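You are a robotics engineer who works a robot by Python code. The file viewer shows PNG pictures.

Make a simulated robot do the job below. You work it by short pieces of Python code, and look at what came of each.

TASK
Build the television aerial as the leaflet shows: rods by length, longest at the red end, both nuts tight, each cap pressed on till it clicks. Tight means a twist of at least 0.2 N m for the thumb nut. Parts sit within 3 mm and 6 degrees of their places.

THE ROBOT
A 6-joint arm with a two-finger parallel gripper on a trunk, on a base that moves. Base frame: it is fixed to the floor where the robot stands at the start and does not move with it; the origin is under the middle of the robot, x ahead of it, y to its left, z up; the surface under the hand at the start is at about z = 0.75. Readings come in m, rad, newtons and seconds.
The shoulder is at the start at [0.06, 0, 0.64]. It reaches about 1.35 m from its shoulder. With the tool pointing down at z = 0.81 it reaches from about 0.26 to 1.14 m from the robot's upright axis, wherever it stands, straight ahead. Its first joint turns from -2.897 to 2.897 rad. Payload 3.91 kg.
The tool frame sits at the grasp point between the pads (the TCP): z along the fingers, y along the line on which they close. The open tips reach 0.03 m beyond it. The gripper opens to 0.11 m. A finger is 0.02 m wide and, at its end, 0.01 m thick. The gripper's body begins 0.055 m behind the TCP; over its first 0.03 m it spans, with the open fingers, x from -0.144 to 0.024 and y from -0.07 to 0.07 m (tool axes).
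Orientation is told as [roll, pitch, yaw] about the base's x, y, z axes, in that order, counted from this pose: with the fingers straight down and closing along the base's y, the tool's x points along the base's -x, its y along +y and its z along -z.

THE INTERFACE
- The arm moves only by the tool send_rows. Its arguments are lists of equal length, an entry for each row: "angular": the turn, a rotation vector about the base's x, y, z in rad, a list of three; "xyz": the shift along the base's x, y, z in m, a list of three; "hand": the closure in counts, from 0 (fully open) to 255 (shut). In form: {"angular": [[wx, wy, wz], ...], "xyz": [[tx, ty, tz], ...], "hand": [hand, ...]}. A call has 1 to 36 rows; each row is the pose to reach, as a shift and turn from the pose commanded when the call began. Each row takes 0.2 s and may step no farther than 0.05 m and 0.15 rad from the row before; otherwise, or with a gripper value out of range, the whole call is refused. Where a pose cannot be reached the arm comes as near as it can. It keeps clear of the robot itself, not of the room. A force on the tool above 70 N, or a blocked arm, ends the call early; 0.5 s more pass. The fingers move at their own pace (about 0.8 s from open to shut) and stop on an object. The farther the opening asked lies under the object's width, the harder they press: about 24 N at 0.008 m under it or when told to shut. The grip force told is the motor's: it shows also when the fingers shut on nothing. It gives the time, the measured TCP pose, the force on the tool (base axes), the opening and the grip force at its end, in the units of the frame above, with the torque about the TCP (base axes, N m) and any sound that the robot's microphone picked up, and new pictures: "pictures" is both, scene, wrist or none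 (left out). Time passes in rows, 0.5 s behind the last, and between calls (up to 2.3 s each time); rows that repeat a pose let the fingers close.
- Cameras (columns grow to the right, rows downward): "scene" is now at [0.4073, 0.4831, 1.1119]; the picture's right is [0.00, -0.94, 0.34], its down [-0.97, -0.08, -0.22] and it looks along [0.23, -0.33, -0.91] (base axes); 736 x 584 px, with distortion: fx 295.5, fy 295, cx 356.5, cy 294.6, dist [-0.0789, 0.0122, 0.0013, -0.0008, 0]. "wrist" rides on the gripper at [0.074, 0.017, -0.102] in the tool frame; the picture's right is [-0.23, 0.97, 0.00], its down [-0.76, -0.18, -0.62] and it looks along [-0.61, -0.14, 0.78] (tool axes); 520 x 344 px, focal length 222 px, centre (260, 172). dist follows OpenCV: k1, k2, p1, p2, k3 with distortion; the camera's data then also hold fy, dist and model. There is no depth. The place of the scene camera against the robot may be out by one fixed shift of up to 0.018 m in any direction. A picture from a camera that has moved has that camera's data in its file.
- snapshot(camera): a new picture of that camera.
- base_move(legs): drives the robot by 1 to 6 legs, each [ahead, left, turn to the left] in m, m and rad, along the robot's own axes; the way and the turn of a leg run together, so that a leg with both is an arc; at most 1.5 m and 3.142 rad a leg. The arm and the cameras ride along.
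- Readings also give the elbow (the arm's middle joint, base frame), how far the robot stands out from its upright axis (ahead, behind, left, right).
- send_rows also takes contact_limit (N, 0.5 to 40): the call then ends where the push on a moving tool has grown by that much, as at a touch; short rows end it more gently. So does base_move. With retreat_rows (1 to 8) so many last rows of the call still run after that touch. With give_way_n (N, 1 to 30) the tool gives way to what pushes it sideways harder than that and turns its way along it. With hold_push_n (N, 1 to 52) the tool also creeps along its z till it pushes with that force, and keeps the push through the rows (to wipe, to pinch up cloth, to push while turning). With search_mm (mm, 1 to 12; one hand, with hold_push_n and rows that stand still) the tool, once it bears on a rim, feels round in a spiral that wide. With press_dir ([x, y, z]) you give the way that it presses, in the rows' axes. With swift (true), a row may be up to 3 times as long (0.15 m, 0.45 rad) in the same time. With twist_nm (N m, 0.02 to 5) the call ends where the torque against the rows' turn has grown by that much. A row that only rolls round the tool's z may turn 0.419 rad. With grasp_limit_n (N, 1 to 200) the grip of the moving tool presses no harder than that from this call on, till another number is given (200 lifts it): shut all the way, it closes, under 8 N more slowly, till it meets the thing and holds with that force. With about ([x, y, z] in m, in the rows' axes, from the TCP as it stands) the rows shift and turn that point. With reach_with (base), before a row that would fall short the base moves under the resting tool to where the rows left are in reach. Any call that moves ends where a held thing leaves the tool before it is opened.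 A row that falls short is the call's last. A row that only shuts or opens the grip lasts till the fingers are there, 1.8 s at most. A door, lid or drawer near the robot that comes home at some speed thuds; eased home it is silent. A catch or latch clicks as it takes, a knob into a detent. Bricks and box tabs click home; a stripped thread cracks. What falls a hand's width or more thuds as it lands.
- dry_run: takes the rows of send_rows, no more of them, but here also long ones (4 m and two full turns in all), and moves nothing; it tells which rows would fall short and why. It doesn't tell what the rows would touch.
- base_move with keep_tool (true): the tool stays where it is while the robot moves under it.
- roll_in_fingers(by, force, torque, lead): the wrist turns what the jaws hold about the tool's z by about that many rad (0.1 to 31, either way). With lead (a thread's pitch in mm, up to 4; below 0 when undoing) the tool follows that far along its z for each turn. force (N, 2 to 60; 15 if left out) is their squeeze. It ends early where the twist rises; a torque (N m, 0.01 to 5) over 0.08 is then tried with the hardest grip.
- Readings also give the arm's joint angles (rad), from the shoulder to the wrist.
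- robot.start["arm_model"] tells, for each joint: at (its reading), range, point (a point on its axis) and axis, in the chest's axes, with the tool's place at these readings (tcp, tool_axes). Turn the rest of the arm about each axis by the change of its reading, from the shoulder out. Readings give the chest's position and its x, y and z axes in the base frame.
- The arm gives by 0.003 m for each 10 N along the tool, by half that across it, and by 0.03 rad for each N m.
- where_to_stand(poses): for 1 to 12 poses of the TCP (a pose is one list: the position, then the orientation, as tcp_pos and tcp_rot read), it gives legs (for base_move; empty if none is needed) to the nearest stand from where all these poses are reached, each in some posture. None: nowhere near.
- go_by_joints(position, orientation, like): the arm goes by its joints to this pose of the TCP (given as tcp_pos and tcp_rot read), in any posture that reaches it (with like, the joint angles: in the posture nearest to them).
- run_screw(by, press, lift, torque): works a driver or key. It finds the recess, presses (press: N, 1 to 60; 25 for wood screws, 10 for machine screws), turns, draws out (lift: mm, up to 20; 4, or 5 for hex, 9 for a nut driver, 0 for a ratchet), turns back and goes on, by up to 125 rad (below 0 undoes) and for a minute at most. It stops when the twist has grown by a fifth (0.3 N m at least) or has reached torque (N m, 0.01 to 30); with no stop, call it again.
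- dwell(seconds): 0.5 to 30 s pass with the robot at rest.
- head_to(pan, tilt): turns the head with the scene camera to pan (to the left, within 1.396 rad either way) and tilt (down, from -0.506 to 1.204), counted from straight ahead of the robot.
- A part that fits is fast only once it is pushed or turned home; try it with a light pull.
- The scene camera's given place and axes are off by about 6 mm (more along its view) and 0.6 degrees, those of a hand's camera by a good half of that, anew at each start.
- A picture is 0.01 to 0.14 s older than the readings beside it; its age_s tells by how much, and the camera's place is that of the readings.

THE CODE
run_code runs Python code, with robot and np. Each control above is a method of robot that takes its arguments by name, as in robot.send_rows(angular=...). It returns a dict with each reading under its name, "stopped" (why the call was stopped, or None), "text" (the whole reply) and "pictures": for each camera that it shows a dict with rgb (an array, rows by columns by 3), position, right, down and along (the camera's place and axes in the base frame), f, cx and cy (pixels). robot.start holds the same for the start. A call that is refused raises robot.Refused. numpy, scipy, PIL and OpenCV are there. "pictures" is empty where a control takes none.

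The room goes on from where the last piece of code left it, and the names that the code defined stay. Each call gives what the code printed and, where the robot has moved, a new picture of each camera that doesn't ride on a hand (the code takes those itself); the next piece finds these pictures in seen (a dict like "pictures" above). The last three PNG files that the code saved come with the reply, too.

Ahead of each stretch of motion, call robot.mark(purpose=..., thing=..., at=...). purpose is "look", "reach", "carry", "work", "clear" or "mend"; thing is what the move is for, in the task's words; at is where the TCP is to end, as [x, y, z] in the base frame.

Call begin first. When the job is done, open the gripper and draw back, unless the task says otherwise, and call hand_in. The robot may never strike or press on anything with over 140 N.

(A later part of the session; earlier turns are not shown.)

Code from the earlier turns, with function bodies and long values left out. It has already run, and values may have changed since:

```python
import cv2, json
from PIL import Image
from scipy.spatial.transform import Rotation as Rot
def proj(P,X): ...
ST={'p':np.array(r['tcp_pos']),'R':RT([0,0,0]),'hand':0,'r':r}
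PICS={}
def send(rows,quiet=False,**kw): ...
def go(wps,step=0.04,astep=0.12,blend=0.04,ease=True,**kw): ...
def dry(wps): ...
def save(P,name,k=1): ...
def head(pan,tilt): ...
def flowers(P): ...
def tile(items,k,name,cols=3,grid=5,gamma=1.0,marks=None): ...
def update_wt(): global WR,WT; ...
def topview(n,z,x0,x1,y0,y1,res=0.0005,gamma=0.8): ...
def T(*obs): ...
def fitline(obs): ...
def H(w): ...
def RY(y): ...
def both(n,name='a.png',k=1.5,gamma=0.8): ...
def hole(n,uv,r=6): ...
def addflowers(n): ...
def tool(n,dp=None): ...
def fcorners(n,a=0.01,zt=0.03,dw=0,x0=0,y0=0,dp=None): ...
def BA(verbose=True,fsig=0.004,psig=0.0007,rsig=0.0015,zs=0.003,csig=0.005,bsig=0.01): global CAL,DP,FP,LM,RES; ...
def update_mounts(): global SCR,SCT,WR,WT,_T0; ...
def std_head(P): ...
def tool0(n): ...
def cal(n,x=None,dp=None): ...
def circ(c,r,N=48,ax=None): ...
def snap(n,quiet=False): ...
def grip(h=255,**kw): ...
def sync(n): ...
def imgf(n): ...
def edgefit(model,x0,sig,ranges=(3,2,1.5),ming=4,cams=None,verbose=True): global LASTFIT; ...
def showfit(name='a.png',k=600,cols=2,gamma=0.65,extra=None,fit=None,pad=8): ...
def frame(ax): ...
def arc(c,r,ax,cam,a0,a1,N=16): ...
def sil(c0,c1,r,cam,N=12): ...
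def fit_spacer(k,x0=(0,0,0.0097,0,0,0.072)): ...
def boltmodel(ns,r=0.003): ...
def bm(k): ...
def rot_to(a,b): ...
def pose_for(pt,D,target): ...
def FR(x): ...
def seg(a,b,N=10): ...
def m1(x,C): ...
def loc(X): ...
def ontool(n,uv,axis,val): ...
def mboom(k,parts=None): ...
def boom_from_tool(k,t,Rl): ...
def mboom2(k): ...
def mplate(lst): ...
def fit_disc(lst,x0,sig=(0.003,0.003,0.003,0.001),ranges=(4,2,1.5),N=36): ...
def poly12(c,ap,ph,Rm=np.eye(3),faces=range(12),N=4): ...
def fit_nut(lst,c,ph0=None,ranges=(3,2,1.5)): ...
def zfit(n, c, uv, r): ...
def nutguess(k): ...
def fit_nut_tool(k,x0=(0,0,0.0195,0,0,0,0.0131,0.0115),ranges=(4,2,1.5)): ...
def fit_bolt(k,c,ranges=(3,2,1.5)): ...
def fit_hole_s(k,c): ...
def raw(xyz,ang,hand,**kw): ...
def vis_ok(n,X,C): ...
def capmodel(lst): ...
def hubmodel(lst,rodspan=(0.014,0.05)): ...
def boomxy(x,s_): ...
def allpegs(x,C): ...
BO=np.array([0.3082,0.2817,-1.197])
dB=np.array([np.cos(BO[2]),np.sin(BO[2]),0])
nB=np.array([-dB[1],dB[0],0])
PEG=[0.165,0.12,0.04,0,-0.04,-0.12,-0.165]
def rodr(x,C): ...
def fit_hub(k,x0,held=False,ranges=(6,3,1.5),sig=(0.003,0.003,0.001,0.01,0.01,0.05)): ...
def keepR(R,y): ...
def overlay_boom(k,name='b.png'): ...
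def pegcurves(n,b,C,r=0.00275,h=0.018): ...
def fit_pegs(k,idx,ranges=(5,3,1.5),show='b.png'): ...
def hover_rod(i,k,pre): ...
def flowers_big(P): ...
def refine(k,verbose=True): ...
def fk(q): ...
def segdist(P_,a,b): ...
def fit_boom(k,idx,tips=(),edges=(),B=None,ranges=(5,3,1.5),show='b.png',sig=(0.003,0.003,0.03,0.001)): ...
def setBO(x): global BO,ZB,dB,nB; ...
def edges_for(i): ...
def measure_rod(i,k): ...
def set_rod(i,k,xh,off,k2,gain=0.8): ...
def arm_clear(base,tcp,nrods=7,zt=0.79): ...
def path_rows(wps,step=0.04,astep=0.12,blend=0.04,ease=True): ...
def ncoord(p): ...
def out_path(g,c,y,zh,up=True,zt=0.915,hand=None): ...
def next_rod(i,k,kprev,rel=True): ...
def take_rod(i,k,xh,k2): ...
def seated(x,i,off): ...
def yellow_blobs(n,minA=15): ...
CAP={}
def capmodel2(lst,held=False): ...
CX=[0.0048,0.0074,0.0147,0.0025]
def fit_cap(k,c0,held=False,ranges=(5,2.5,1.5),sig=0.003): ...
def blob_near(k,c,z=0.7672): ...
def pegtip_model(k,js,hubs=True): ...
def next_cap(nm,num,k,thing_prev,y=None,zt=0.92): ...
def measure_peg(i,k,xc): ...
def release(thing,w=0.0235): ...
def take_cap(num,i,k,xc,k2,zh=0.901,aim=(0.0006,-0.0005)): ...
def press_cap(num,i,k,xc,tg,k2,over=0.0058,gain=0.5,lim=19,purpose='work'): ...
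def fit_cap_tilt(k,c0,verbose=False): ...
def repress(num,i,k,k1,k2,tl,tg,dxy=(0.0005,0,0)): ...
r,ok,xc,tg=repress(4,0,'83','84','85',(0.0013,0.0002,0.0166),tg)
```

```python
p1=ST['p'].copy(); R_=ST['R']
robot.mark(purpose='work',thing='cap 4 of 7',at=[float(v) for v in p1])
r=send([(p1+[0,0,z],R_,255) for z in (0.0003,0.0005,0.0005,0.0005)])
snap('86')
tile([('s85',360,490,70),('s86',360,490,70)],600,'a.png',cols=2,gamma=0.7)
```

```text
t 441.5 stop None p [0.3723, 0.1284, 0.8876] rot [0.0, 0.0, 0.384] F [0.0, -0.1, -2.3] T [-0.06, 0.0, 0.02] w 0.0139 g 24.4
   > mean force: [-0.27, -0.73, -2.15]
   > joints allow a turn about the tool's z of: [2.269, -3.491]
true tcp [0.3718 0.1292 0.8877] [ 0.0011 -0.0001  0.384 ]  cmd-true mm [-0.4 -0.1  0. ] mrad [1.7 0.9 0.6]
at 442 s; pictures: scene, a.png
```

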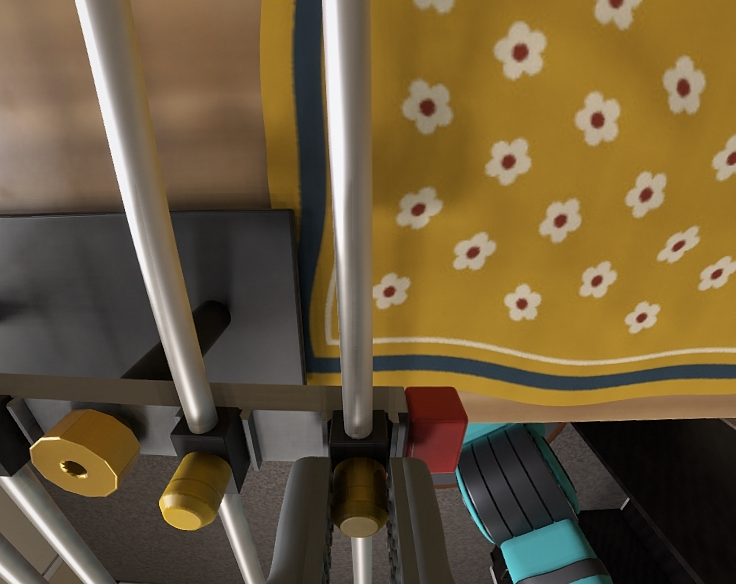

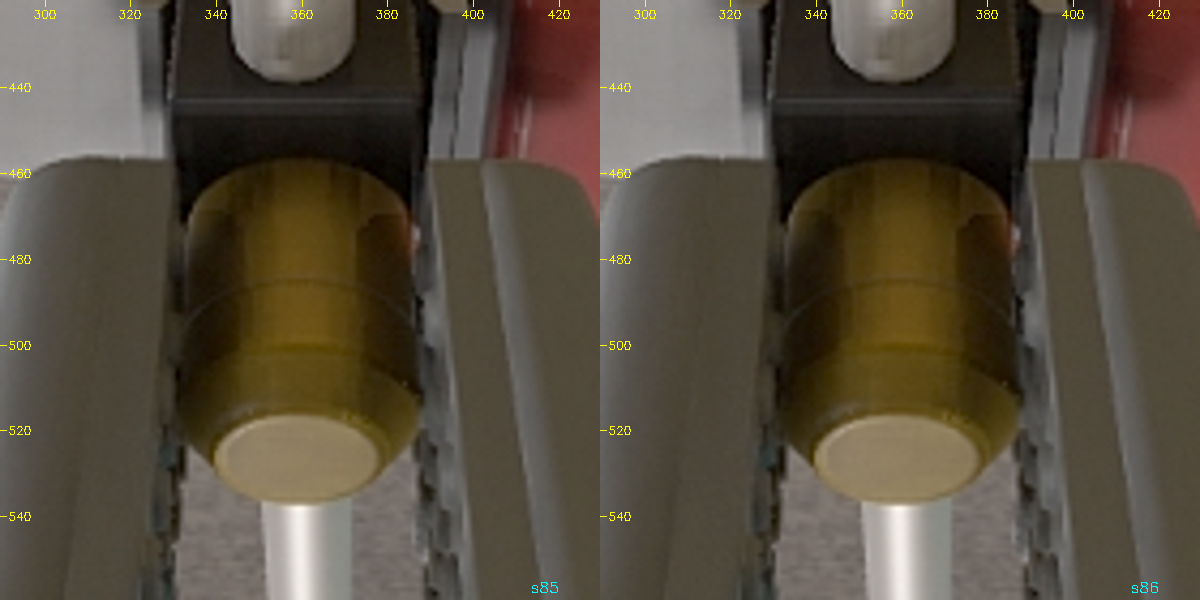

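```python
p1=ST['p'].copy(); R_=ST['R']
r=send([(p1+[0,0,z],R_,255) for z in (0.0004,0.0006,0.0006)])
snap('87')
tile([('s86',360,490,70),('s87',360,490,70)],600,'a.png',cols=2,gamma=0.7)
```

```text
t 442.2 stop None p [0.3722, 0.1285, 0.8878] rot [0.0, 0.0, 0.384] F [-0.6, -0.9, -2.6] T [-0.03, -0.01, 0.0] w 0.0139 g 24.1
   > joints allow a turn about the tool's z of: [2.269, -3.491]
true tcp [0.3717 0.1292 0.8878] [ 0.0009 -0.0001  0.3839]  cmd-true mm [-0.3 -0.2  0.5] mrad [1.9 0.9 0.7]
at 442 s; pictures: scene, a.png
```

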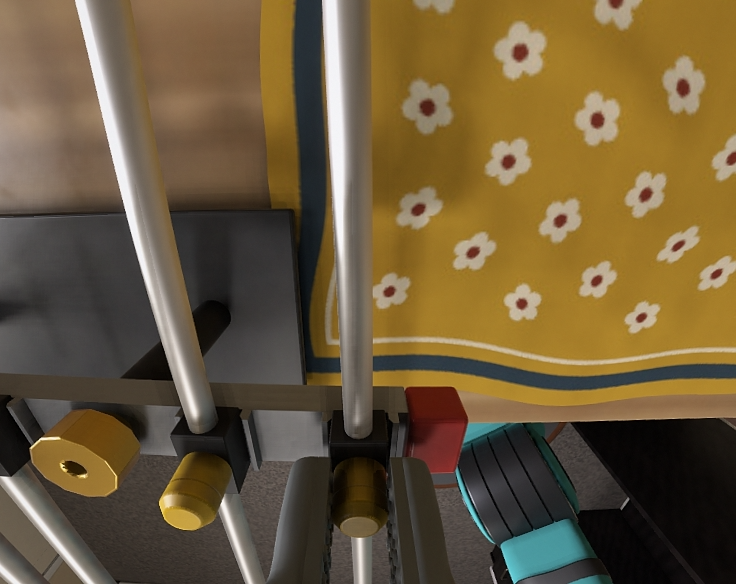

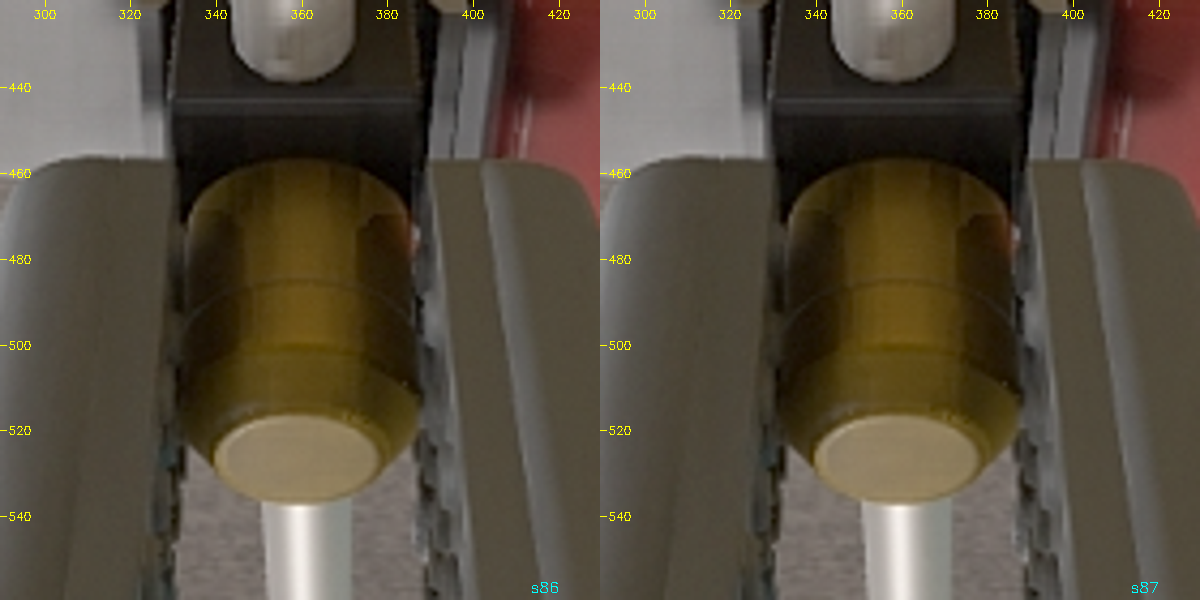

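```python
DONE=[3,2,1,0]
xc=next_cap('c2',5,'88','cap 4 of 7',y=-0.53)
both('88','b.png',k=1.2)
```

```text
t 442.8 stop None p [0.372, 0.1297, 0.8894] rot [0.0, 0.0, 0.385] F [-0.1, 0.0, 0.3] T [0.0, -0.03, -0.01] w 0.0231 g 0.0
   > mean force: [0.18, -0.16, -1.48]
   > joints allow a turn about the tool's z of: [2.269, -3.491]
t 446.5 stop None p [0.8615, 0.3152, 0.8164] rot [-0.007, -0.002, -0.529] F [0.5, -0.5, 0.4] T [0.02, 0.05, 0.03] w 0.0231 g 0.0
   > joints allow a turn about the tool's z of: [1.745, -4.189]
true tcp [0.8627 0.3155 0.8157] [-0.0066 -0.0018 -0.5293]  cmd-true mm [-0.5 -1.2 -0.7] mrad [ 6.6 -1.7 -0.7]
blobs [[0.8596 0.3144 0.7672]
 [0.8617 0.3141 0.7672]]
fit [0.8624 0.3135 0.7737 0.0048 0.0073 0.0149 0.0026] sd*1e3 [0.04 0.03 0.05 0.03 0.03 0.09 0.1 ] n 117 med px 0.17
cap in tool [-0.7 -1.5 42. ] moved [ 0.3 -0.8]
at 446 s; pictures: scene, a.png, b.png
```

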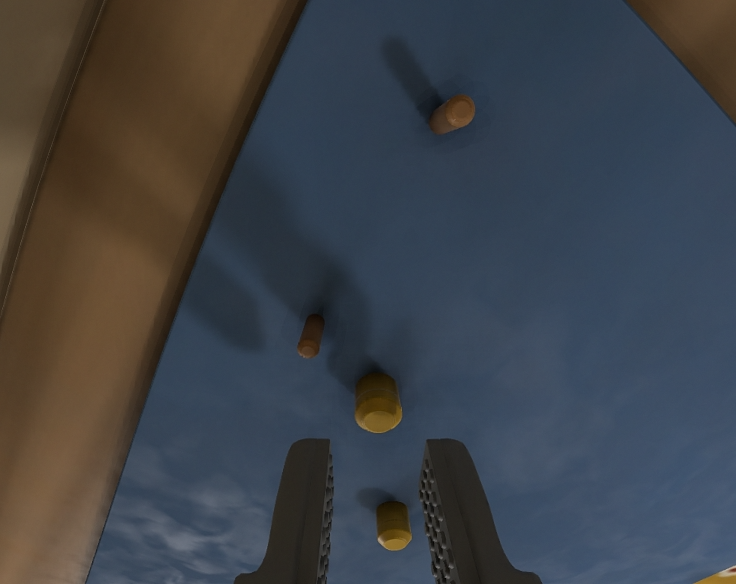

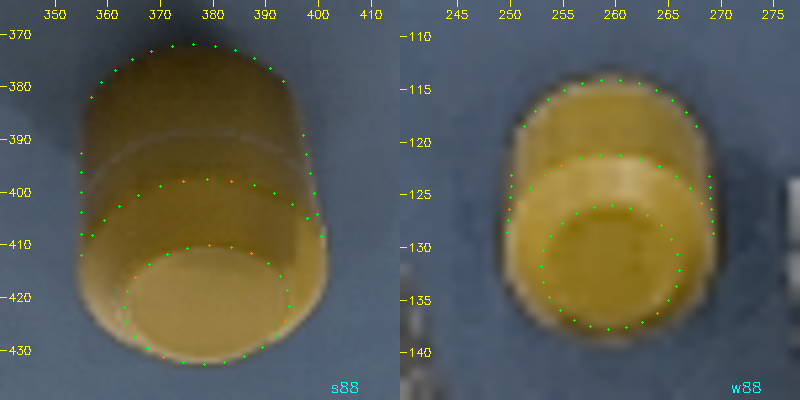

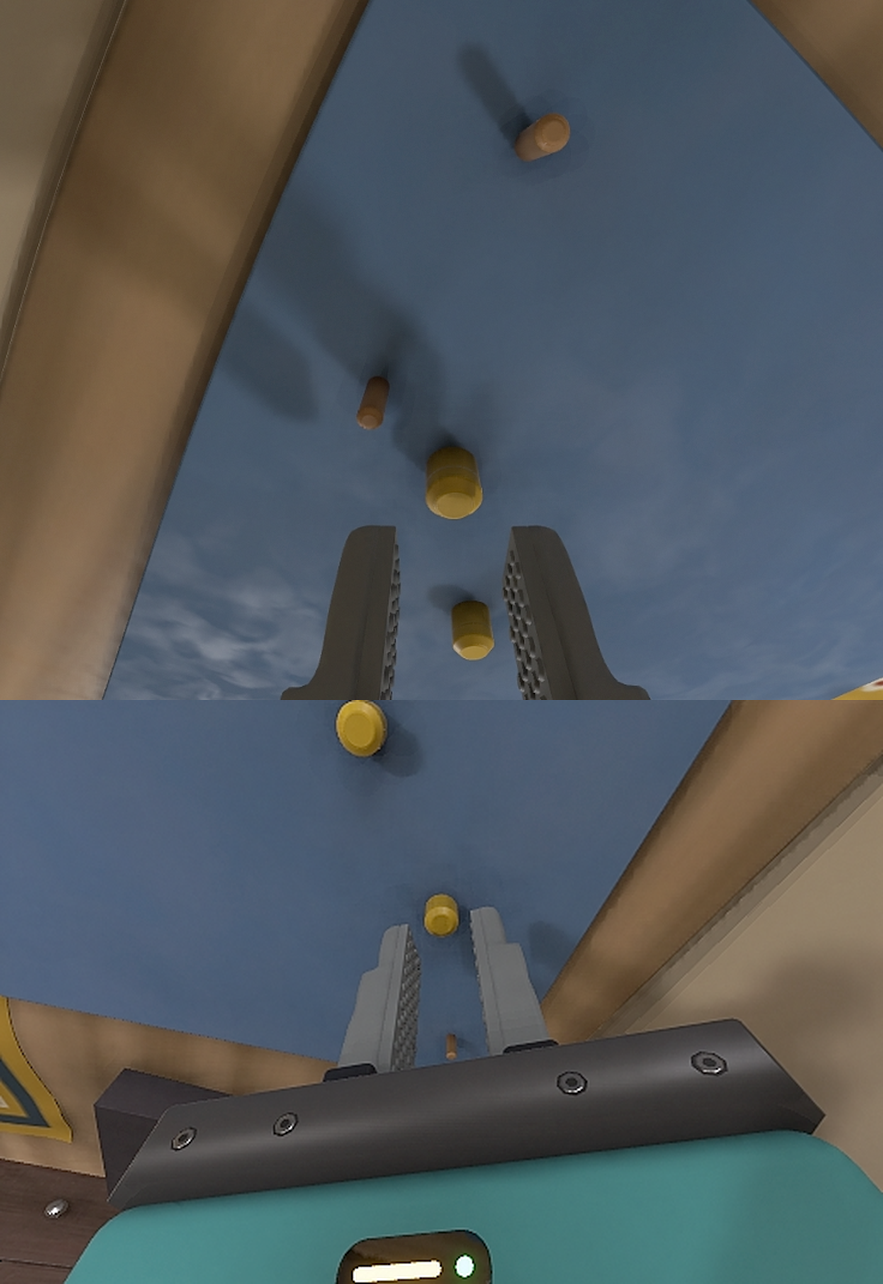

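```python
print(ST['r']['text'])
for k in ['7','8','34','35','36','64','81','87','88']:
    P=PICS['s'+k]; p,T_=tool('w'+k)
    print(k,np.round(T_.T@(np.array(P['position'])-p),4),np.round(T_.T@np.array(P['along']),3),np.round(T_.T@np.array(P['right']),3),std_head(P))
Image.fromarray(np.hstack([PICS['s81']['rgb'],PICS['s88']['rgb']])).save('a.png')
```

```text
time_s: 446.5
tcp_pos: [0.8615, 0.3152, 0.8164]
tcp_rot: [-0.007, -0.002, -0.529]
contact_force: [0.5, -0.5, 0.4]
torque: [0.02, 0.05, 0.03]
gripper_width: 0.0231
grip_force: 0.0
joint angles: [-0.634, 0.555, 0.0, 1.271, -0.005, 1.316, 1.168]
elbow: [0.4244, -0.0068, 1.119]
joints allow a turn about the tool's z of: [1.745, -4.189]
robot x, y, heading: [0.0791, -0.2162, 0.002]
stands out: [0.898, 0.305, 0.608, 0.305]
chest position: [0.1439, -0.2141, 0.6388]
chest axes: [[1.0, 0.0027, -0.0046], [-0.0027, 1.0, -0.0027], [0.0046, 0.0027, 1.0]]
head pan, tilt: [-0.002, 0.419]
7 [-0.0613  0.     -0.0161] [ 0.408 -0.002  0.913] [ 0.    -1.    -0.002] True
8 [-0.0614 -0.0006 -0.0156] [ 0.407 -0.001  0.913] [ 0.    -1.    -0.001] True
34 [-0.0617 -0.0006 -0.0163] [ 0.407 -0.002  0.914] [ 0.    -1.    -0.002] True
35 [-0.0611 -0.0004 -0.0158] [ 0.407 -0.001  0.913] [-0.    -1.    -0.001] True
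36 [-0.0614 -0.0007 -0.0157] [ 0.407 -0.002  0.913] [-0.    -1.    -0.002] True
64 [-0.0614 -0.0006 -0.0161] [ 0.407 -0.001  0.913] [ 0.    -1.    -0.001] True
81 [-0.061  -0.0004 -0.0163] [ 0.406 -0.001  0.914] [-0.001 -1.    -0.001] True
87 [-0.0614 -0.0002 -0.0155] [ 0.407 -0.001  0.913] [-0.001 -1.    -0.001] True
88 [-0.0612 -0.0007 -0.0161] [ 0.407 -0.001  0.913] [ 0.    -1.    -0.001] True
at 446 s; pictures: a.png
```

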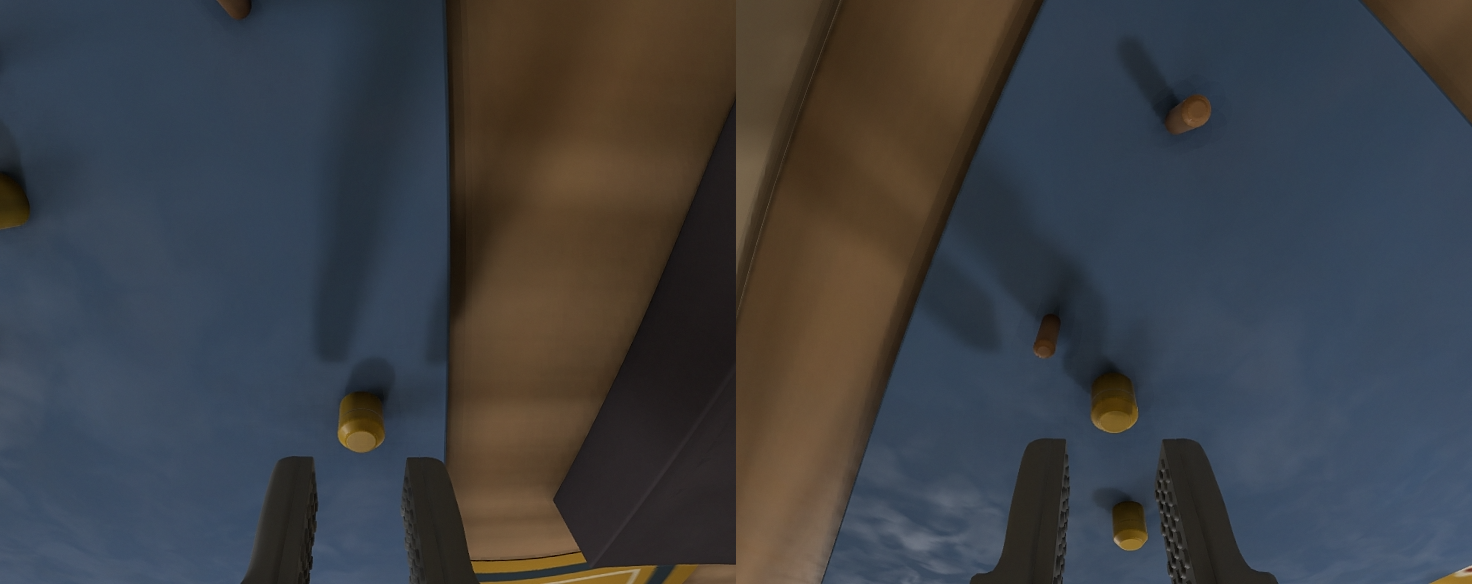

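```python
x=edgefit(capmodel2(['s88','w88']),np.r_[CAP['c3'][:2],0.7736,CX],[0.003,0.003,0.001,0.0001,0.0001,0.0003,0.0002],ranges=(4,2.5,1.5)); print(np.round((x[:2]-CAP['c3'][:2])*1000,1))
xc=take_cap(5,4,'88',xc,'89',aim=(0.0005,0.0))
tg=measure_peg(4,'89',xc)
```

```text
fit [0.794  0.3421 0.7738 0.0048 0.0073 0.0147 0.0025] sd*1e3 [0.05 0.04 0.05 0.04 0.04 0.07 0.07] n 108 med px 0.25
[ 0.2 -0.7]
t 449.2 stop None p [0.8617, 0.3135, 0.7929] rot [0.0, -0.002, -0.529] F [-0.7, -0.3, 0.3] T [0.03, 0.01, -0.03] w 0.0141 g 23.7
   > mean force: [-0.09, -0.04, 0.15]
   > joints allow a turn about the tool's z of: [1.745, -4.189]
t 453.6 stop None p [0.2936, 0.3174, 0.9002] rot [0.007, -0.004, 0.379] F [0.1, 0.1, 0.7] T [-0.02, 0.02, 0.03] w 0.0141 g 23.8
   > joints allow a turn about the tool's z of: [2.094, -3.84]
true tcp [0.2944 0.3181 0.9014] [ 0.0064 -0.0037  0.3793]  cmd-true mm [-0.5  0.9 -0.4] mrad [-7.3  1.1  4.5]
fit [0.2943 0.3183 0.8844 0.0048 0.0074 0.0146 0.0025] sd*1e3 [0.06 0.04 0.05 0.04 0.08 0.09 0.07] n 94 med px 0.27
cap in tool [ 0.1  0.2 17. ]
fit [ 0.3087  0.2819 -1.188   0.8423] sd*1e3 [0.04 0.04 0.77 0.03] n 125 med px 0.46
peg shift along/across/z [ 0.4 -0.1 -0.7] cap-peg along/across/z [ 0.8  0.2 42.1]
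at 454 s; pictures: scene, b.png
```

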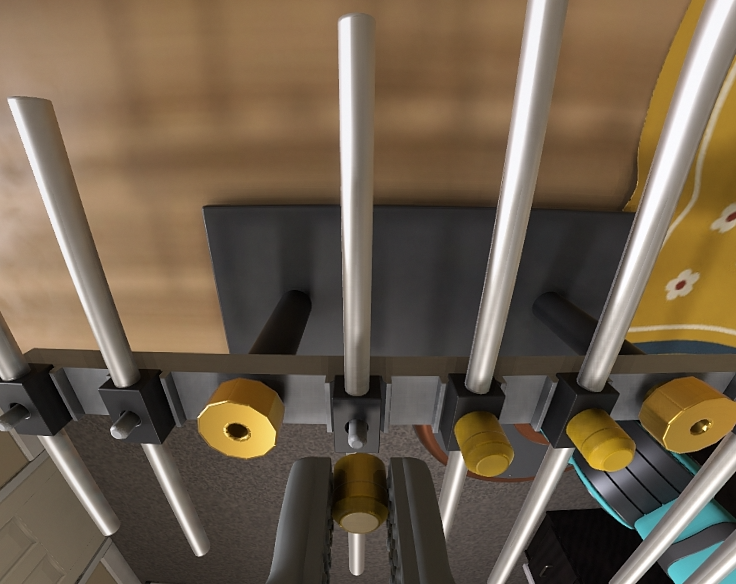

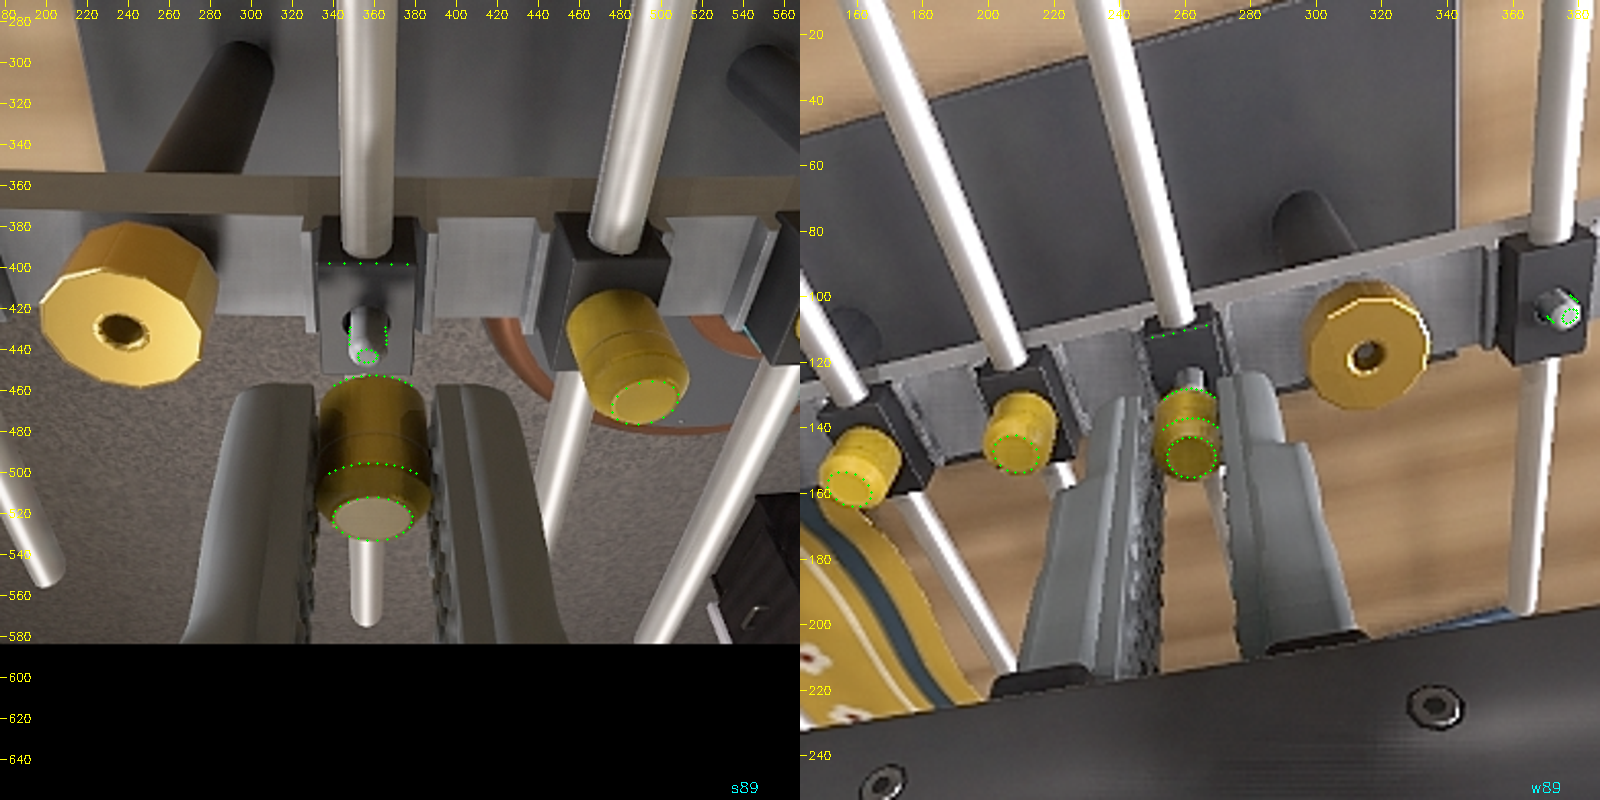

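```python
def seat_cap(num,k,xc,tg,k2,corr=(0,0)):
    sync(k); p0=ST['p']+dB*corr[0]+nB*corr[1]; R_=ST['R']; dz=tg[2]+0.0267-xc[2]
    robot.mark(purpose='work',thing='cap %d of 7'%num,at=[float(tg[0]),float(tg[1]),float(p0[2]+dz)])
    zs=np.r_[-0.002,-0.005,-0.0075,np.linspace(-0.0095,dz+0.0003,4)]
    r=send([(p0+[0,0,z],R_,255) for z in zs],contact_limit=5)
    p,T_=snap(k2); tl=tool('w'+k)[1].T@(xc-tool('w'+k)[0])
    x=fit_cap(k2,p+T_@tl,held=True,ranges=(4,2.5,1.5),sig=0.002); print('cap in tool',np.round(T_.T@(x-p)*1000,1),'cap-peg along/across/z',np.round([(x-tg)@dB*1000,(x-tg)@nB*1000,(x-tg)[2]*1000],1))
    return r,x
def press_home(k2,over=0.0062):
    p0=ST['p'].copy(); R_=ST['R']
    r=send([(p0-[0,0,over*f],R_,255) for f in np.arange(1,7)/6],contact_limit=20)
    snap(k2+'p')
    if not('snap' in r['text'] or 'click' in r['text']) or r['stopped'] or 'pop' in r['text']: print('CHECK'); return r,False
    p1=ST['p'].copy(); up=(r['contact_force'][2]+2.5)*0.00042
    r=send([(p1+[0,0,up*f],R_,255) for f in (0.4,0.7,0.9,1,1)])
    for _ in range(2):
        if 'pop' not in r['text'] and r['contact_force'][2]>-2.0:
            p1=ST['p'].copy(); up=min(0.0012,(r['contact_force'][2]+3.2)*0.00035)
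            r=send([(p1+[0,0,up*f],R_,255) for f in (0.6,1,1)])
    snap(k2)
    tile([('s'+k2+'p',360,490,70),('s'+k2,360,490,70)],600,'a.png',cols=2,gamma=0.7)
    return r,'pop' not in r['text']
r,x=seat_cap(5,'89',xc,tg,'90',corr=(-0.0002,0.0003))
assert (x-tg)[2]<0.0292 and np.hypot(*r['contact_force'][:2])<2.2
r,ok=press_home('91')
```

```text
t 455.4 stop None p [0.2946, 0.3177, 0.8892] rot [0.007, -0.006, 0.379] F [0.8, 1.6, -0.2] T [0.02, 0.0, -0.03] w 0.0141 g 24.1
   > joints allow a turn about the tool's z of: [2.094, -3.84]
true tcp [0.2938 0.3184 0.8884] [ 0.0071 -0.0052  0.3789]  cmd-true mm [ 0.8 -0.  -2.1] mrad [-1.2  1.1  0.4]
fit [0.2936 0.3187 0.8714 0.0048 0.0074 0.0147 0.0025] sd*1e3 [0.05 0.04 0.04 0.04 0.09 0.09 0.07] n 96 med px 0.23
cap in tool [ 0.1  0.2 17. ] cap-peg along/across/z [ 0.2 -0.2 29.1]
t 456.8 stop None p [0.2937, 0.3174, 0.8867] rot [0.009, -0.006, 0.379] F [0.2, 1.9, 13.1] T [0.05, 0.02, 0.02] w 0.0141 g 24.4
   > joints allow a turn about the tool's z of: [2.094, -3.84]
   > heard: snap
true tcp [0.2938 0.3179 0.8869] [ 0.0086 -0.0052  0.379 ]  cmd-true mm [ 0.8  0.5 -6.8] mrad [-2.6  0.5  0.2]
t 457.9 stop None p [0.2937, 0.3177, 0.8869] rot [0.004, -0.003, 0.378] F [-2.5, 2.4, -0.7] T [0.03, 0.03, 0.03] w 0.0141 g 23.9
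   > joints allow a turn about the tool's z of: [2.094, -3.84]
t 458.6 stop None p [0.2936, 0.3179, 0.8869] rot [0.003, -0.003, 0.378] F [-1.2, 1.0, -1.2] T [-0.02, 0.01, -0.01] w 0.0141 g 23.7
   > joints allow a turn about the tool's z of: [2.094, -3.84]
t 459.3 stop None p [0.2937, 0.3178, 0.8869] rot [0.004, -0.003, 0.378] F [-2.2, 3.0, -4.8] T [0.02, -0.01, -0.01] w 0.0141 g 24.0
   > joints allow a turn about the tool's z of: [2.094, -3.84]
true tcp [0.2946 0.3184 0.8866] [ 0.0047 -0.001   0.3785]  cmd-true mm [ 0.  -0.   1.6] mrad [ 2.6 -1.9  0.8]
at 459 s; pictures: scene, a.png
```

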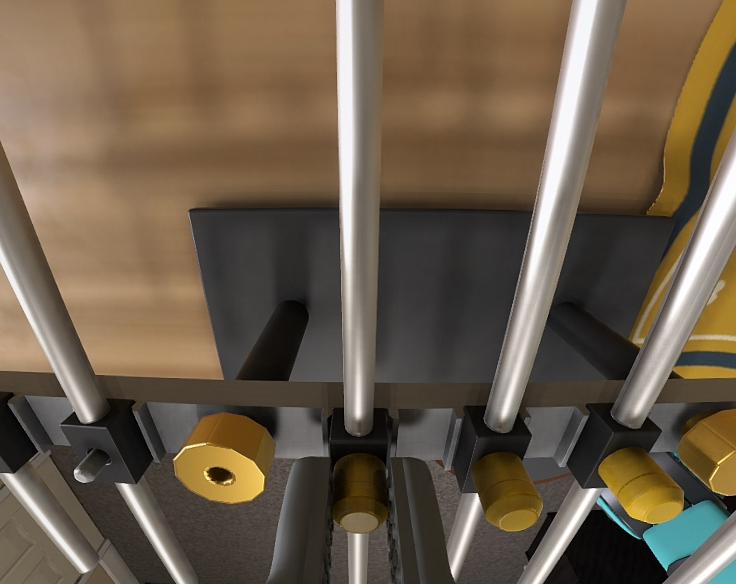

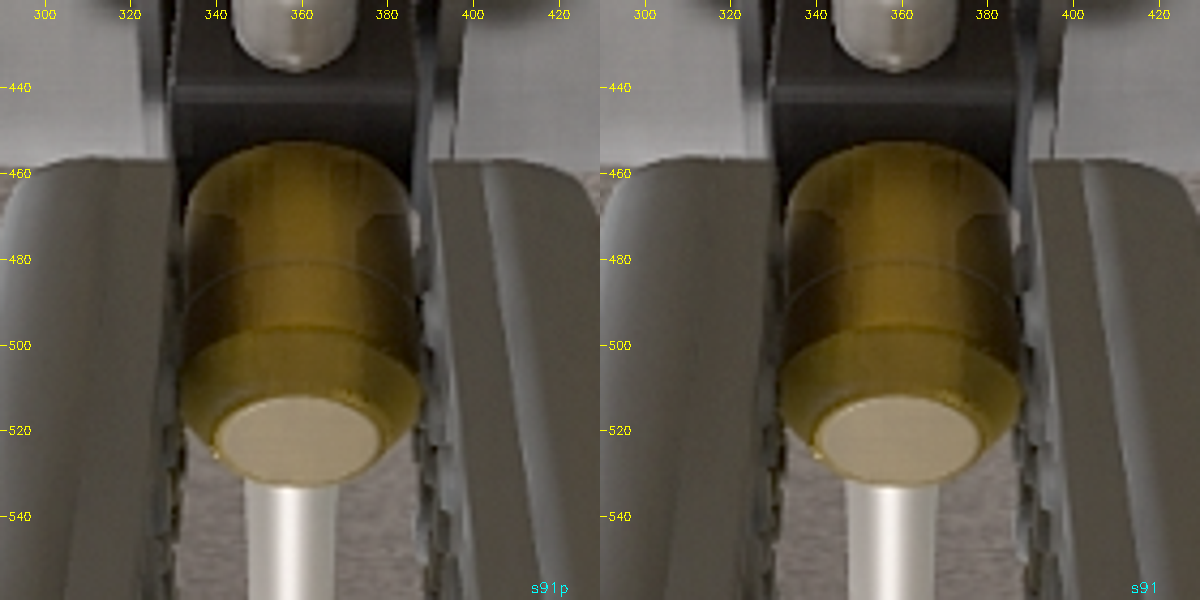

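```python
DONE=[3,2,1,0,4]
xc=next_cap('c3',6,'92','cap 5 of 7')
```

```text
t 460.8 stop None p [0.2948, 0.3187, 0.8854] rot [0.004, -0.001, 0.378] F [0.2, 0.1, -0.2] T [0.0, 0.01, -0.01] w 0.0228 g 0.0
   > mean force: [-0.52, 0.81, 0.13]
   > joints allow a turn about the tool's z of: [2.094, -3.84]
t 464.1 stop None p [0.7941, 0.3429, 0.816] rot [-0.003, 0.005, 0.38] F [0.2, 1.2, 0.5] T [0.0, 0.02, 0.01] w 0.0228 g 0.0
   > joints allow a turn about the tool's z of: [2.618, -3.316]
true tcp [0.7931 0.3424 0.8161] [-0.0009  0.0036  0.3791]  cmd-true mm [ 0.6  0.5 -1.1] mrad [ 2.2 -3.1  4.6]
blobs [[0.794  0.3426 0.7672]
 [0.7929 0.341  0.7672]]
fit [0.7935 0.3415 0.7737 0.0047 0.0074 0.0147 0.0024] sd*1e3 [0.04 0.03 0.05 0.03 0.03 0.08 0.09] n 115 med px 0.18
cap in tool [-0.2 -0.9 42.3] moved [-0.2 -1.3]
at 464 s; pictures: scene, a.png
```

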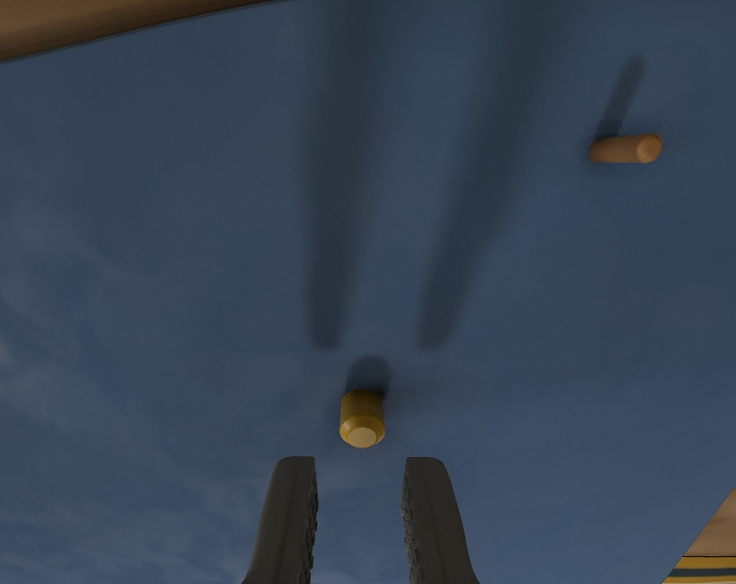

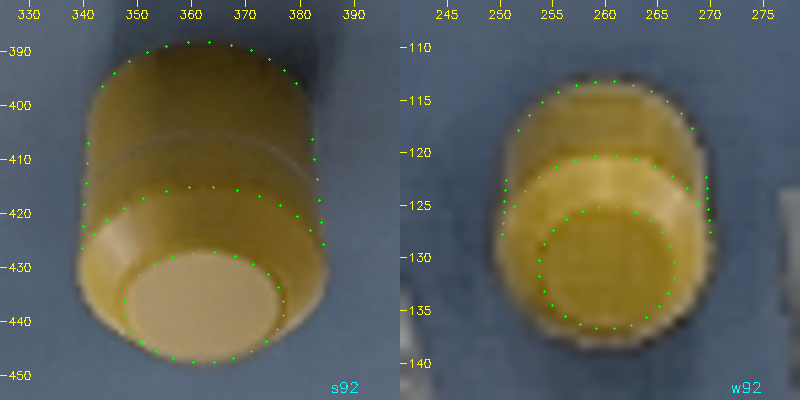

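```python
xc=take_cap(6,5,'92',xc,'93',aim=(0.0003,0.0))
tg=measure_peg(5,'93',xc)
```

```text
t 466.2 stop None p [0.7939, 0.341, 0.7902] rot [-0.001, 0.004, 0.387] F [-0.5, -0.5, 0.8] T [0.0, -0.01, 0.02] w 0.0139 g 24.0
   > mean force: [-0.09, 0.16, 0.59]
   > joints allow a turn about the tool's z of: [2.618, -3.316]
t 470.2 stop None p [0.2649, 0.3923, 0.901] rot [-0.001, 0.004, 0.387] F [-0.2, 0.4, -0.2] T [0.02, -0.02, 0.0] w 0.0139 g 23.6
   > joints allow a turn about the tool's z of: [1.92, -3.84]
true tcp [0.2647 0.3936 0.9005] [-0.0022  0.0048  0.387 ]  cmd-true mm [-0.8 -0.3  0.5] mrad [ 3.9 -3.7 -3.2]
fit [0.2638 0.3935 0.8842 0.0047 0.0074 0.0144 0.0025] sd*1e3 [0.05 0.04 0.04 0.03 0.08 0.09 0.07] n 97 med px 0.25
cap in tool [ 0.8  0.2 16.3]
fit [ 0.3086  0.2817 -1.1898  0.842 ] sd*1e3 [0.11 0.05 0.88 0.04] n 90 med px 0.35
peg shift along/across/z [ 0.5  0.  -1. ] cap-peg along/across/z [-0.4  0.  42.2]
at 470 s; pictures: scene, b.png
```

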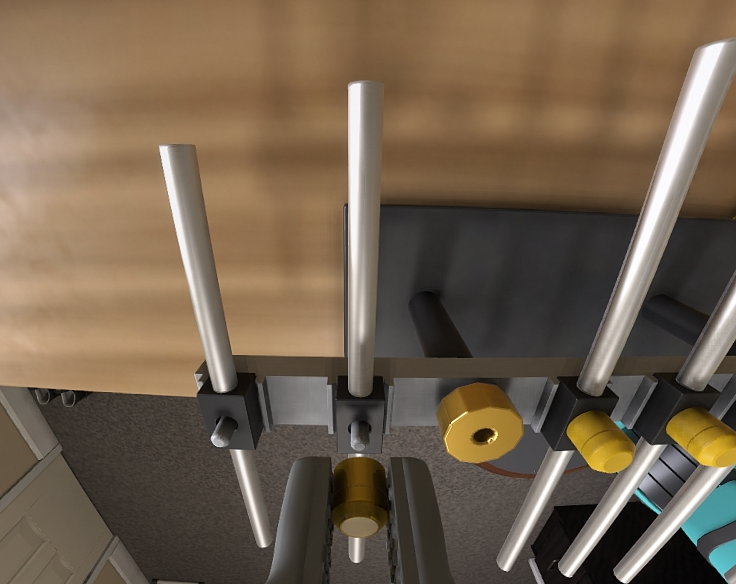

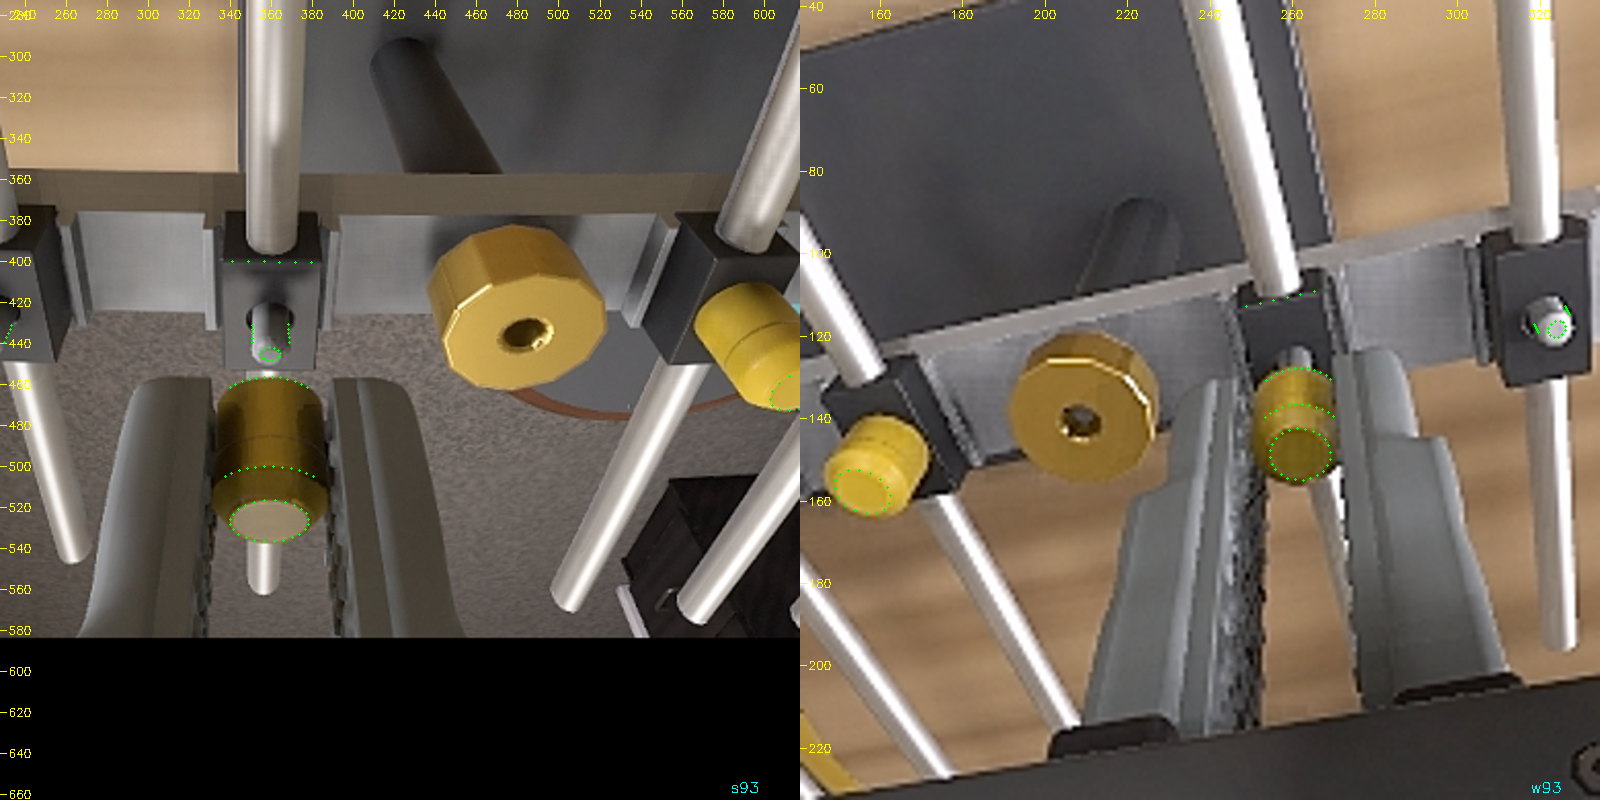

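```python
def press_home(k2,over=0.006):
    p0=ST['p'].copy(); R_=ST['R']
    r=send([(p0-[0,0,over*f],R_,255) for f in np.arange(1,7)/6],contact_limit=20)
    snap(k2+'p')
    if not('snap' in r['text'] or 'click' in r['text']) or r['stopped'] or 'pop' in r['text']: print('CHECK'); return r,False
    p1=ST['p'].copy(); up=(r['contact_force'][2]+2.5)*0.00047
    r=send([(p1+[0,0,up*f],R_,255) for f in (0.4,0.7,0.9,1,1)])
    for _ in range(2):
        if 'pop' not in r['text'] and r['contact_force'][2]>-2.0:
            p1=ST['p'].copy(); up=min(0.0012,(r['contact_force'][2]+3.2)*0.00035)
            r=send([(p1+[0,0,up*f],R_,255) for f in (0.6,1,1)])
    snap(k2)
    tile([('s'+k2+'p',360,490,70),('s'+k2,360,490,70)],600,'a.png',cols=2,gamma=0.7)
    return r,'pop' not in r['text']
r,x=seat_cap(6,'93',xc,tg,'94',corr=(0.0001,0.0005))
assert (x-tg)[2]<0.0295 and np.hypot(*r['contact_force'][:2])<2.2
r,ok=press_home('95')
```

```text
t 472.1 stop None p [0.2655, 0.3939, 0.8871] rot [-0.002, -0.002, 0.388] F [0.6, -1.5, 3.0] T [-0.03, 0.01, 0.01] w 0.0139 g 24.2
   > joints allow a turn about the tool's z of: [1.92, -3.84]
true tcp [0.2651 0.3941 0.8875] [-0.0032 -0.0023  0.3876]  cmd-true mm [ 0.1 -0.4 -2.2] mrad [-1.8  7.  -0.5]
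fit [0.2643 0.394  0.8711 0.0047 0.0074 0.0145 0.0025] sd*1e3 [0.05 0.04 0.04 0.03 0.08 0.09 0.07] n 89 med px 0.25
cap in tool [ 0.9  0.2 16.4] cap-peg along/across/z [-0.7  0.6 29.1]
t 473.5 stop None p [0.2655, 0.3938, 0.8864] rot [-0.004, -0.004, 0.388] F [3.6, -4.8, 13.6] T [-0.13, -0.09, -0.01] w 0.0139 g 24.0
   > joints allow a turn about the tool's z of: [1.92, -3.84]
   > heard: snap
true tcp [0.2645 0.3941 0.8855] [-0.0049 -0.0036  0.3879]  cmd-true mm [ 0.7 -0.4 -6.2] mrad [-0.6  8.8 -0.9]
t 474.6 stop None p [0.2655, 0.3938, 0.8865] rot [-0.004, -0.002, 0.388] F [1.4, -2.5, -0.3] T [-0.03, 0.01, 0.01] w 0.0139 g 23.4
   > joints allow a turn about the tool's z of: [1.92, -3.84]
t 475.3 stop None p [0.2656, 0.3937, 0.8865] rot [-0.004, -0.002, 0.388] F [-0.3, -2.1, -4.2] T [-0.08, -0.02, -0.02] w 0.0139 g 24.1
   > joints allow a turn about the tool's z of: [1.92, -3.84]
true tcp [0.2646 0.3939 0.8862] [-0.0049 -0.0011  0.3881]  cmd-true mm [ 0.6 -0.2  1.7] mrad [ 0.2  6.5 -1.1]
at 475 s; pictures: scene, a.png
```

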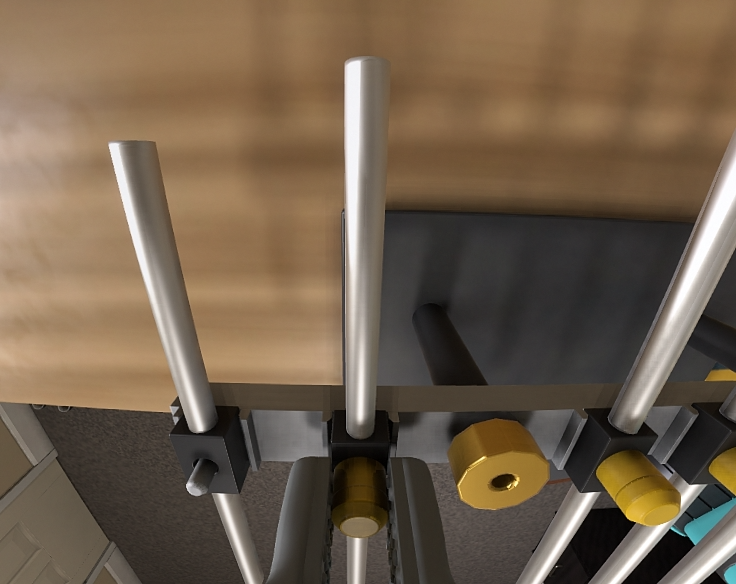

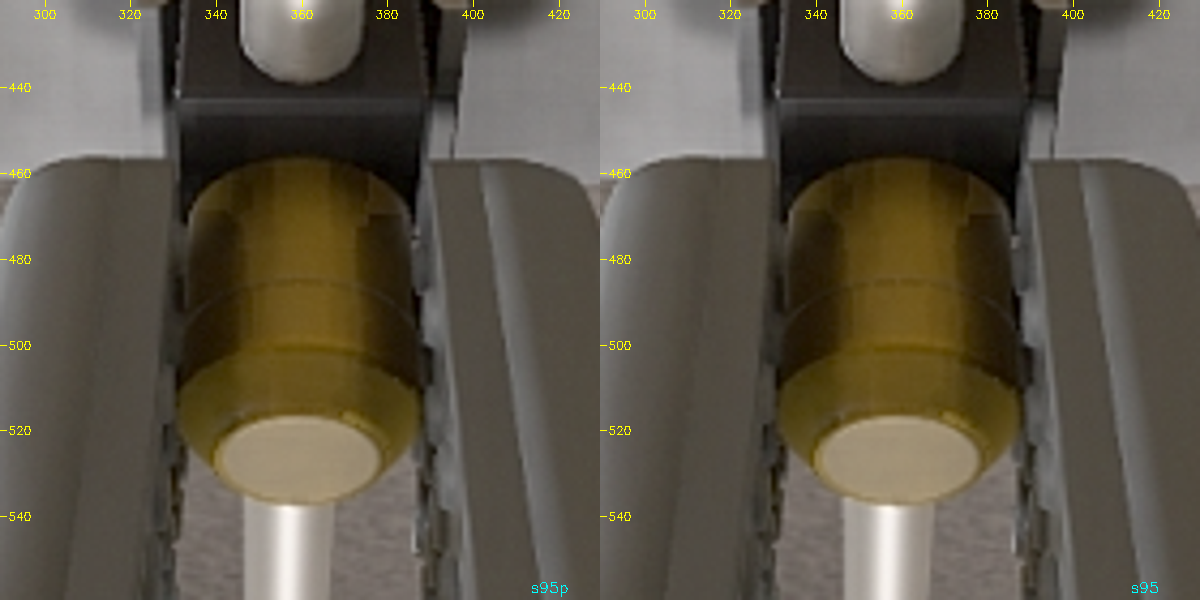

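```python
DONE=[3,2,1,0,4,5]
c7=CAP['c7'][:3]
vis=[]
for n in PICS:
    try:
        Q=cal(n); U=proj(Q,c7)[0]; zc=(c7-Q['position'])@np.array(Q['along']); h,w=Q['rgb'].shape[:2]; d=np.linalg.norm(c7-Q['position'])
        if zc>0.4*d and 10<U[0]<w-10 and 10<U[1]<h-10: vis.append((n,np.round(U).astype(int).tolist(),round(d,2)))
    except Exception as e: pass
print(vis)
# arm axis overlay
def arm_overlay(n,sh,el):
    im=PICS[n]['rgb'].copy(); Q=cal(n); im=cv2.resize(im,None,fx=1.5,fy=1.5)
    for rr,col in((0.001,(255,0,0)),(0.05,(0,255,0)),(0.065,(255,255,0)),(0.08,(255,0,255))):
        for l in sil(np.array(sh),np.array(el),rr,Q['position'],40):
            zc=(l-Q['position'])@np.array(Q['along']); ok=zc>0.45*np.linalg.norm(l-Q['position'],axis=1)
            for u in proj(Q,l[ok]): cv2.circle(im,(int(u[0]*1.5),int(u[1]*1.5)),2,col,-1)
    return im
def elbow_for(tcp,base=(0.079,-0.216)):
    sh=np.array([base[0]+0.061,base[1],0.640]); d=np.array(tcp[:2])-sh[:2]; rad=np.linalg.norm(d); u=np.r_[d/rad,0]
    h=tcp[2]+0.205-0.640; L1=0.595; L2=np.hypot(0.545,0.054); D_=np.hypot(rad,h)
    el=np.arctan2(h,rad)+np.arccos(np.clip((L1*L1+D_*D_-L2*L2)/(2*L1*D_),-1,1)); return sh,sh+L1*(u*np.cos(el)+np.array([0,0,1.])*np.sin(el))
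sh,el=elbow_for(tool('w82')[0]); print(sh,el)
Image.fromarray(arm_overlay('s82',sh,el)).save('a.png')
sh,el=elbow_for([c7[0],c7[1],0.791]); print(sh,el)
for j in range(4):
    hl=(0.325-0.025*j)/2; ts=np.linspace(-hl,hl,60); P_=[boomxy(BO,PEG[j])+nB*t+[0,0,0.006] for t in ts]; ds=[segdist(p,sh,el) for p in P_]; m=int(np.argmin(ds))
    ax=(el-sh)/np.linalg.norm(el-sh); v=P_[m]-sh; print(j,round(ds[m],3),round(ts[m],3),'along arm',round(v@ax,3),'offset',np.round(v-ax*(v@ax),3))
```

```text
[('s0', [169, 137], np.float64(0.46)), ('w0', [327, 210], np.float64(0.64)), ('s3', [610, 246], np.float64(0.81)), ('w3', [155, 235], np.float64(0.98)), ('w4', [337, 194], np.float64(0.65)), ('s6', [94, 419], np.float64(0.4)), ('s15', [78, 567], np.float64(0.37)), ('w33', [293, 311], np.float64(0.65)), ('s36', [707, 531], np.float64(0.54)), ('s37', [713, 536], np.float64(0.53)), ('w42', [467, 274], np.float64(0.68)), ('w43', [475, 286], np.float64(0.67)), ('w44', [476, 287], np.float64(0.67)), ('w46', [442, 276], np.float64(0.66)), ('w47', [441, 276], np.float64(0.66)), ('w48', [442, 278], np.float64(0.65)), ('w49', [449, 288], np.float64(0.64)), ('w50', [434, 265], np.float64(0.66)), ('w52', [401, 280], np.float64(0.62)), ('w53', [407, 291], np.float64(0.62)), ('w55', [381, 282], np.float64(0.61)), ('w56', [387, 294], np.float64(0.61)), ('w58', [362, 285], np.float64(0.61)), ('w59', [364, 288], np.float64(0.6)), ('w60', [367, 296], np.float64(0.6)), ('w62', [325, 288], np.float64(0.6)), ('w63', [328, 299], np.float64(0.59)), ('w65', [306, 291], np.float64(0.6)), ('w66', [308, 303], np.float64(0.59)), ('w68', [381, 283], np.float64(0.61)), ('w69', [384, 289], np.float64(0.61)), ('w70', [384, 290], np.float64(0.61)), ('w71', [384, 290], np.float64(0.61)), ('w73', [400, 281], np.float64(0.62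)), ('w74p', [404, 287], np.float64(0.62)), ('w74', [403, 287], np.float64(0.62)), ('w75', [402, 284], np.float64(0.62)), ('w76p', [404, 288], np.float64(0.62)), ('w76', [404, 288], np.float64(0.62)), ('w78', [439, 276], np.float64(0.65)), ('w79p', [443, 282], np.float64(0.65)), ('w79', [444, 283], np.float64(0.65)), ('w80', [443, 283], np.float64(0.65)), ('w82', [462, 273], np.float64(0.67)), ('w83p', [466, 279], np.float64(0.67)), ('w83', [466, 279], np.float64(0.67)), ('w84', [464, 276], np.float64(0.67)), ('w85p', [467, 280], np.float64(0.67)), ('w85', [467, 280], np.float64(0.67)), ('w86', [467, 280], np.float64(0.67)), ('w87', [467, 280], np.float64(0.67)), ('w89', [363, 283], np.float64(0.61)), ('w90', [365, 289], np.float64(0.6)), ('w91p', [365, 289], np.float64(0.6)), ('w91', [366, 290], np.float64(0.6)), ('w93', [326, 290], np.float64(0.6)), ('w94', [327, 294], np.float64(0.59)), ('w95p', [327, 295], np.float64(0.59)), ('w95', [327, 295], np.float64(0.59))]
[ 0.14  -0.216  0.64 ] [ 0.0733 -0.3157  1.2228]
[ 0.14  -0.216  0.64 ] [0.3848 0.1571 1.0335]
0 0.083 -0.107 along arm 0.383 offset [-0.027  0.065 -0.045]
1 0.121 -0.089 along arm 0.414 offset [-0.039  0.094 -0.065]
2 0.188 -0.054 along arm 0.47 offset [-0.059  0.146 -0.102]
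3 0.222 -0.036 along arm 0.498 offset [-0.07   0.173 -0.12 ]
at 475 s; pictures: a.png
```

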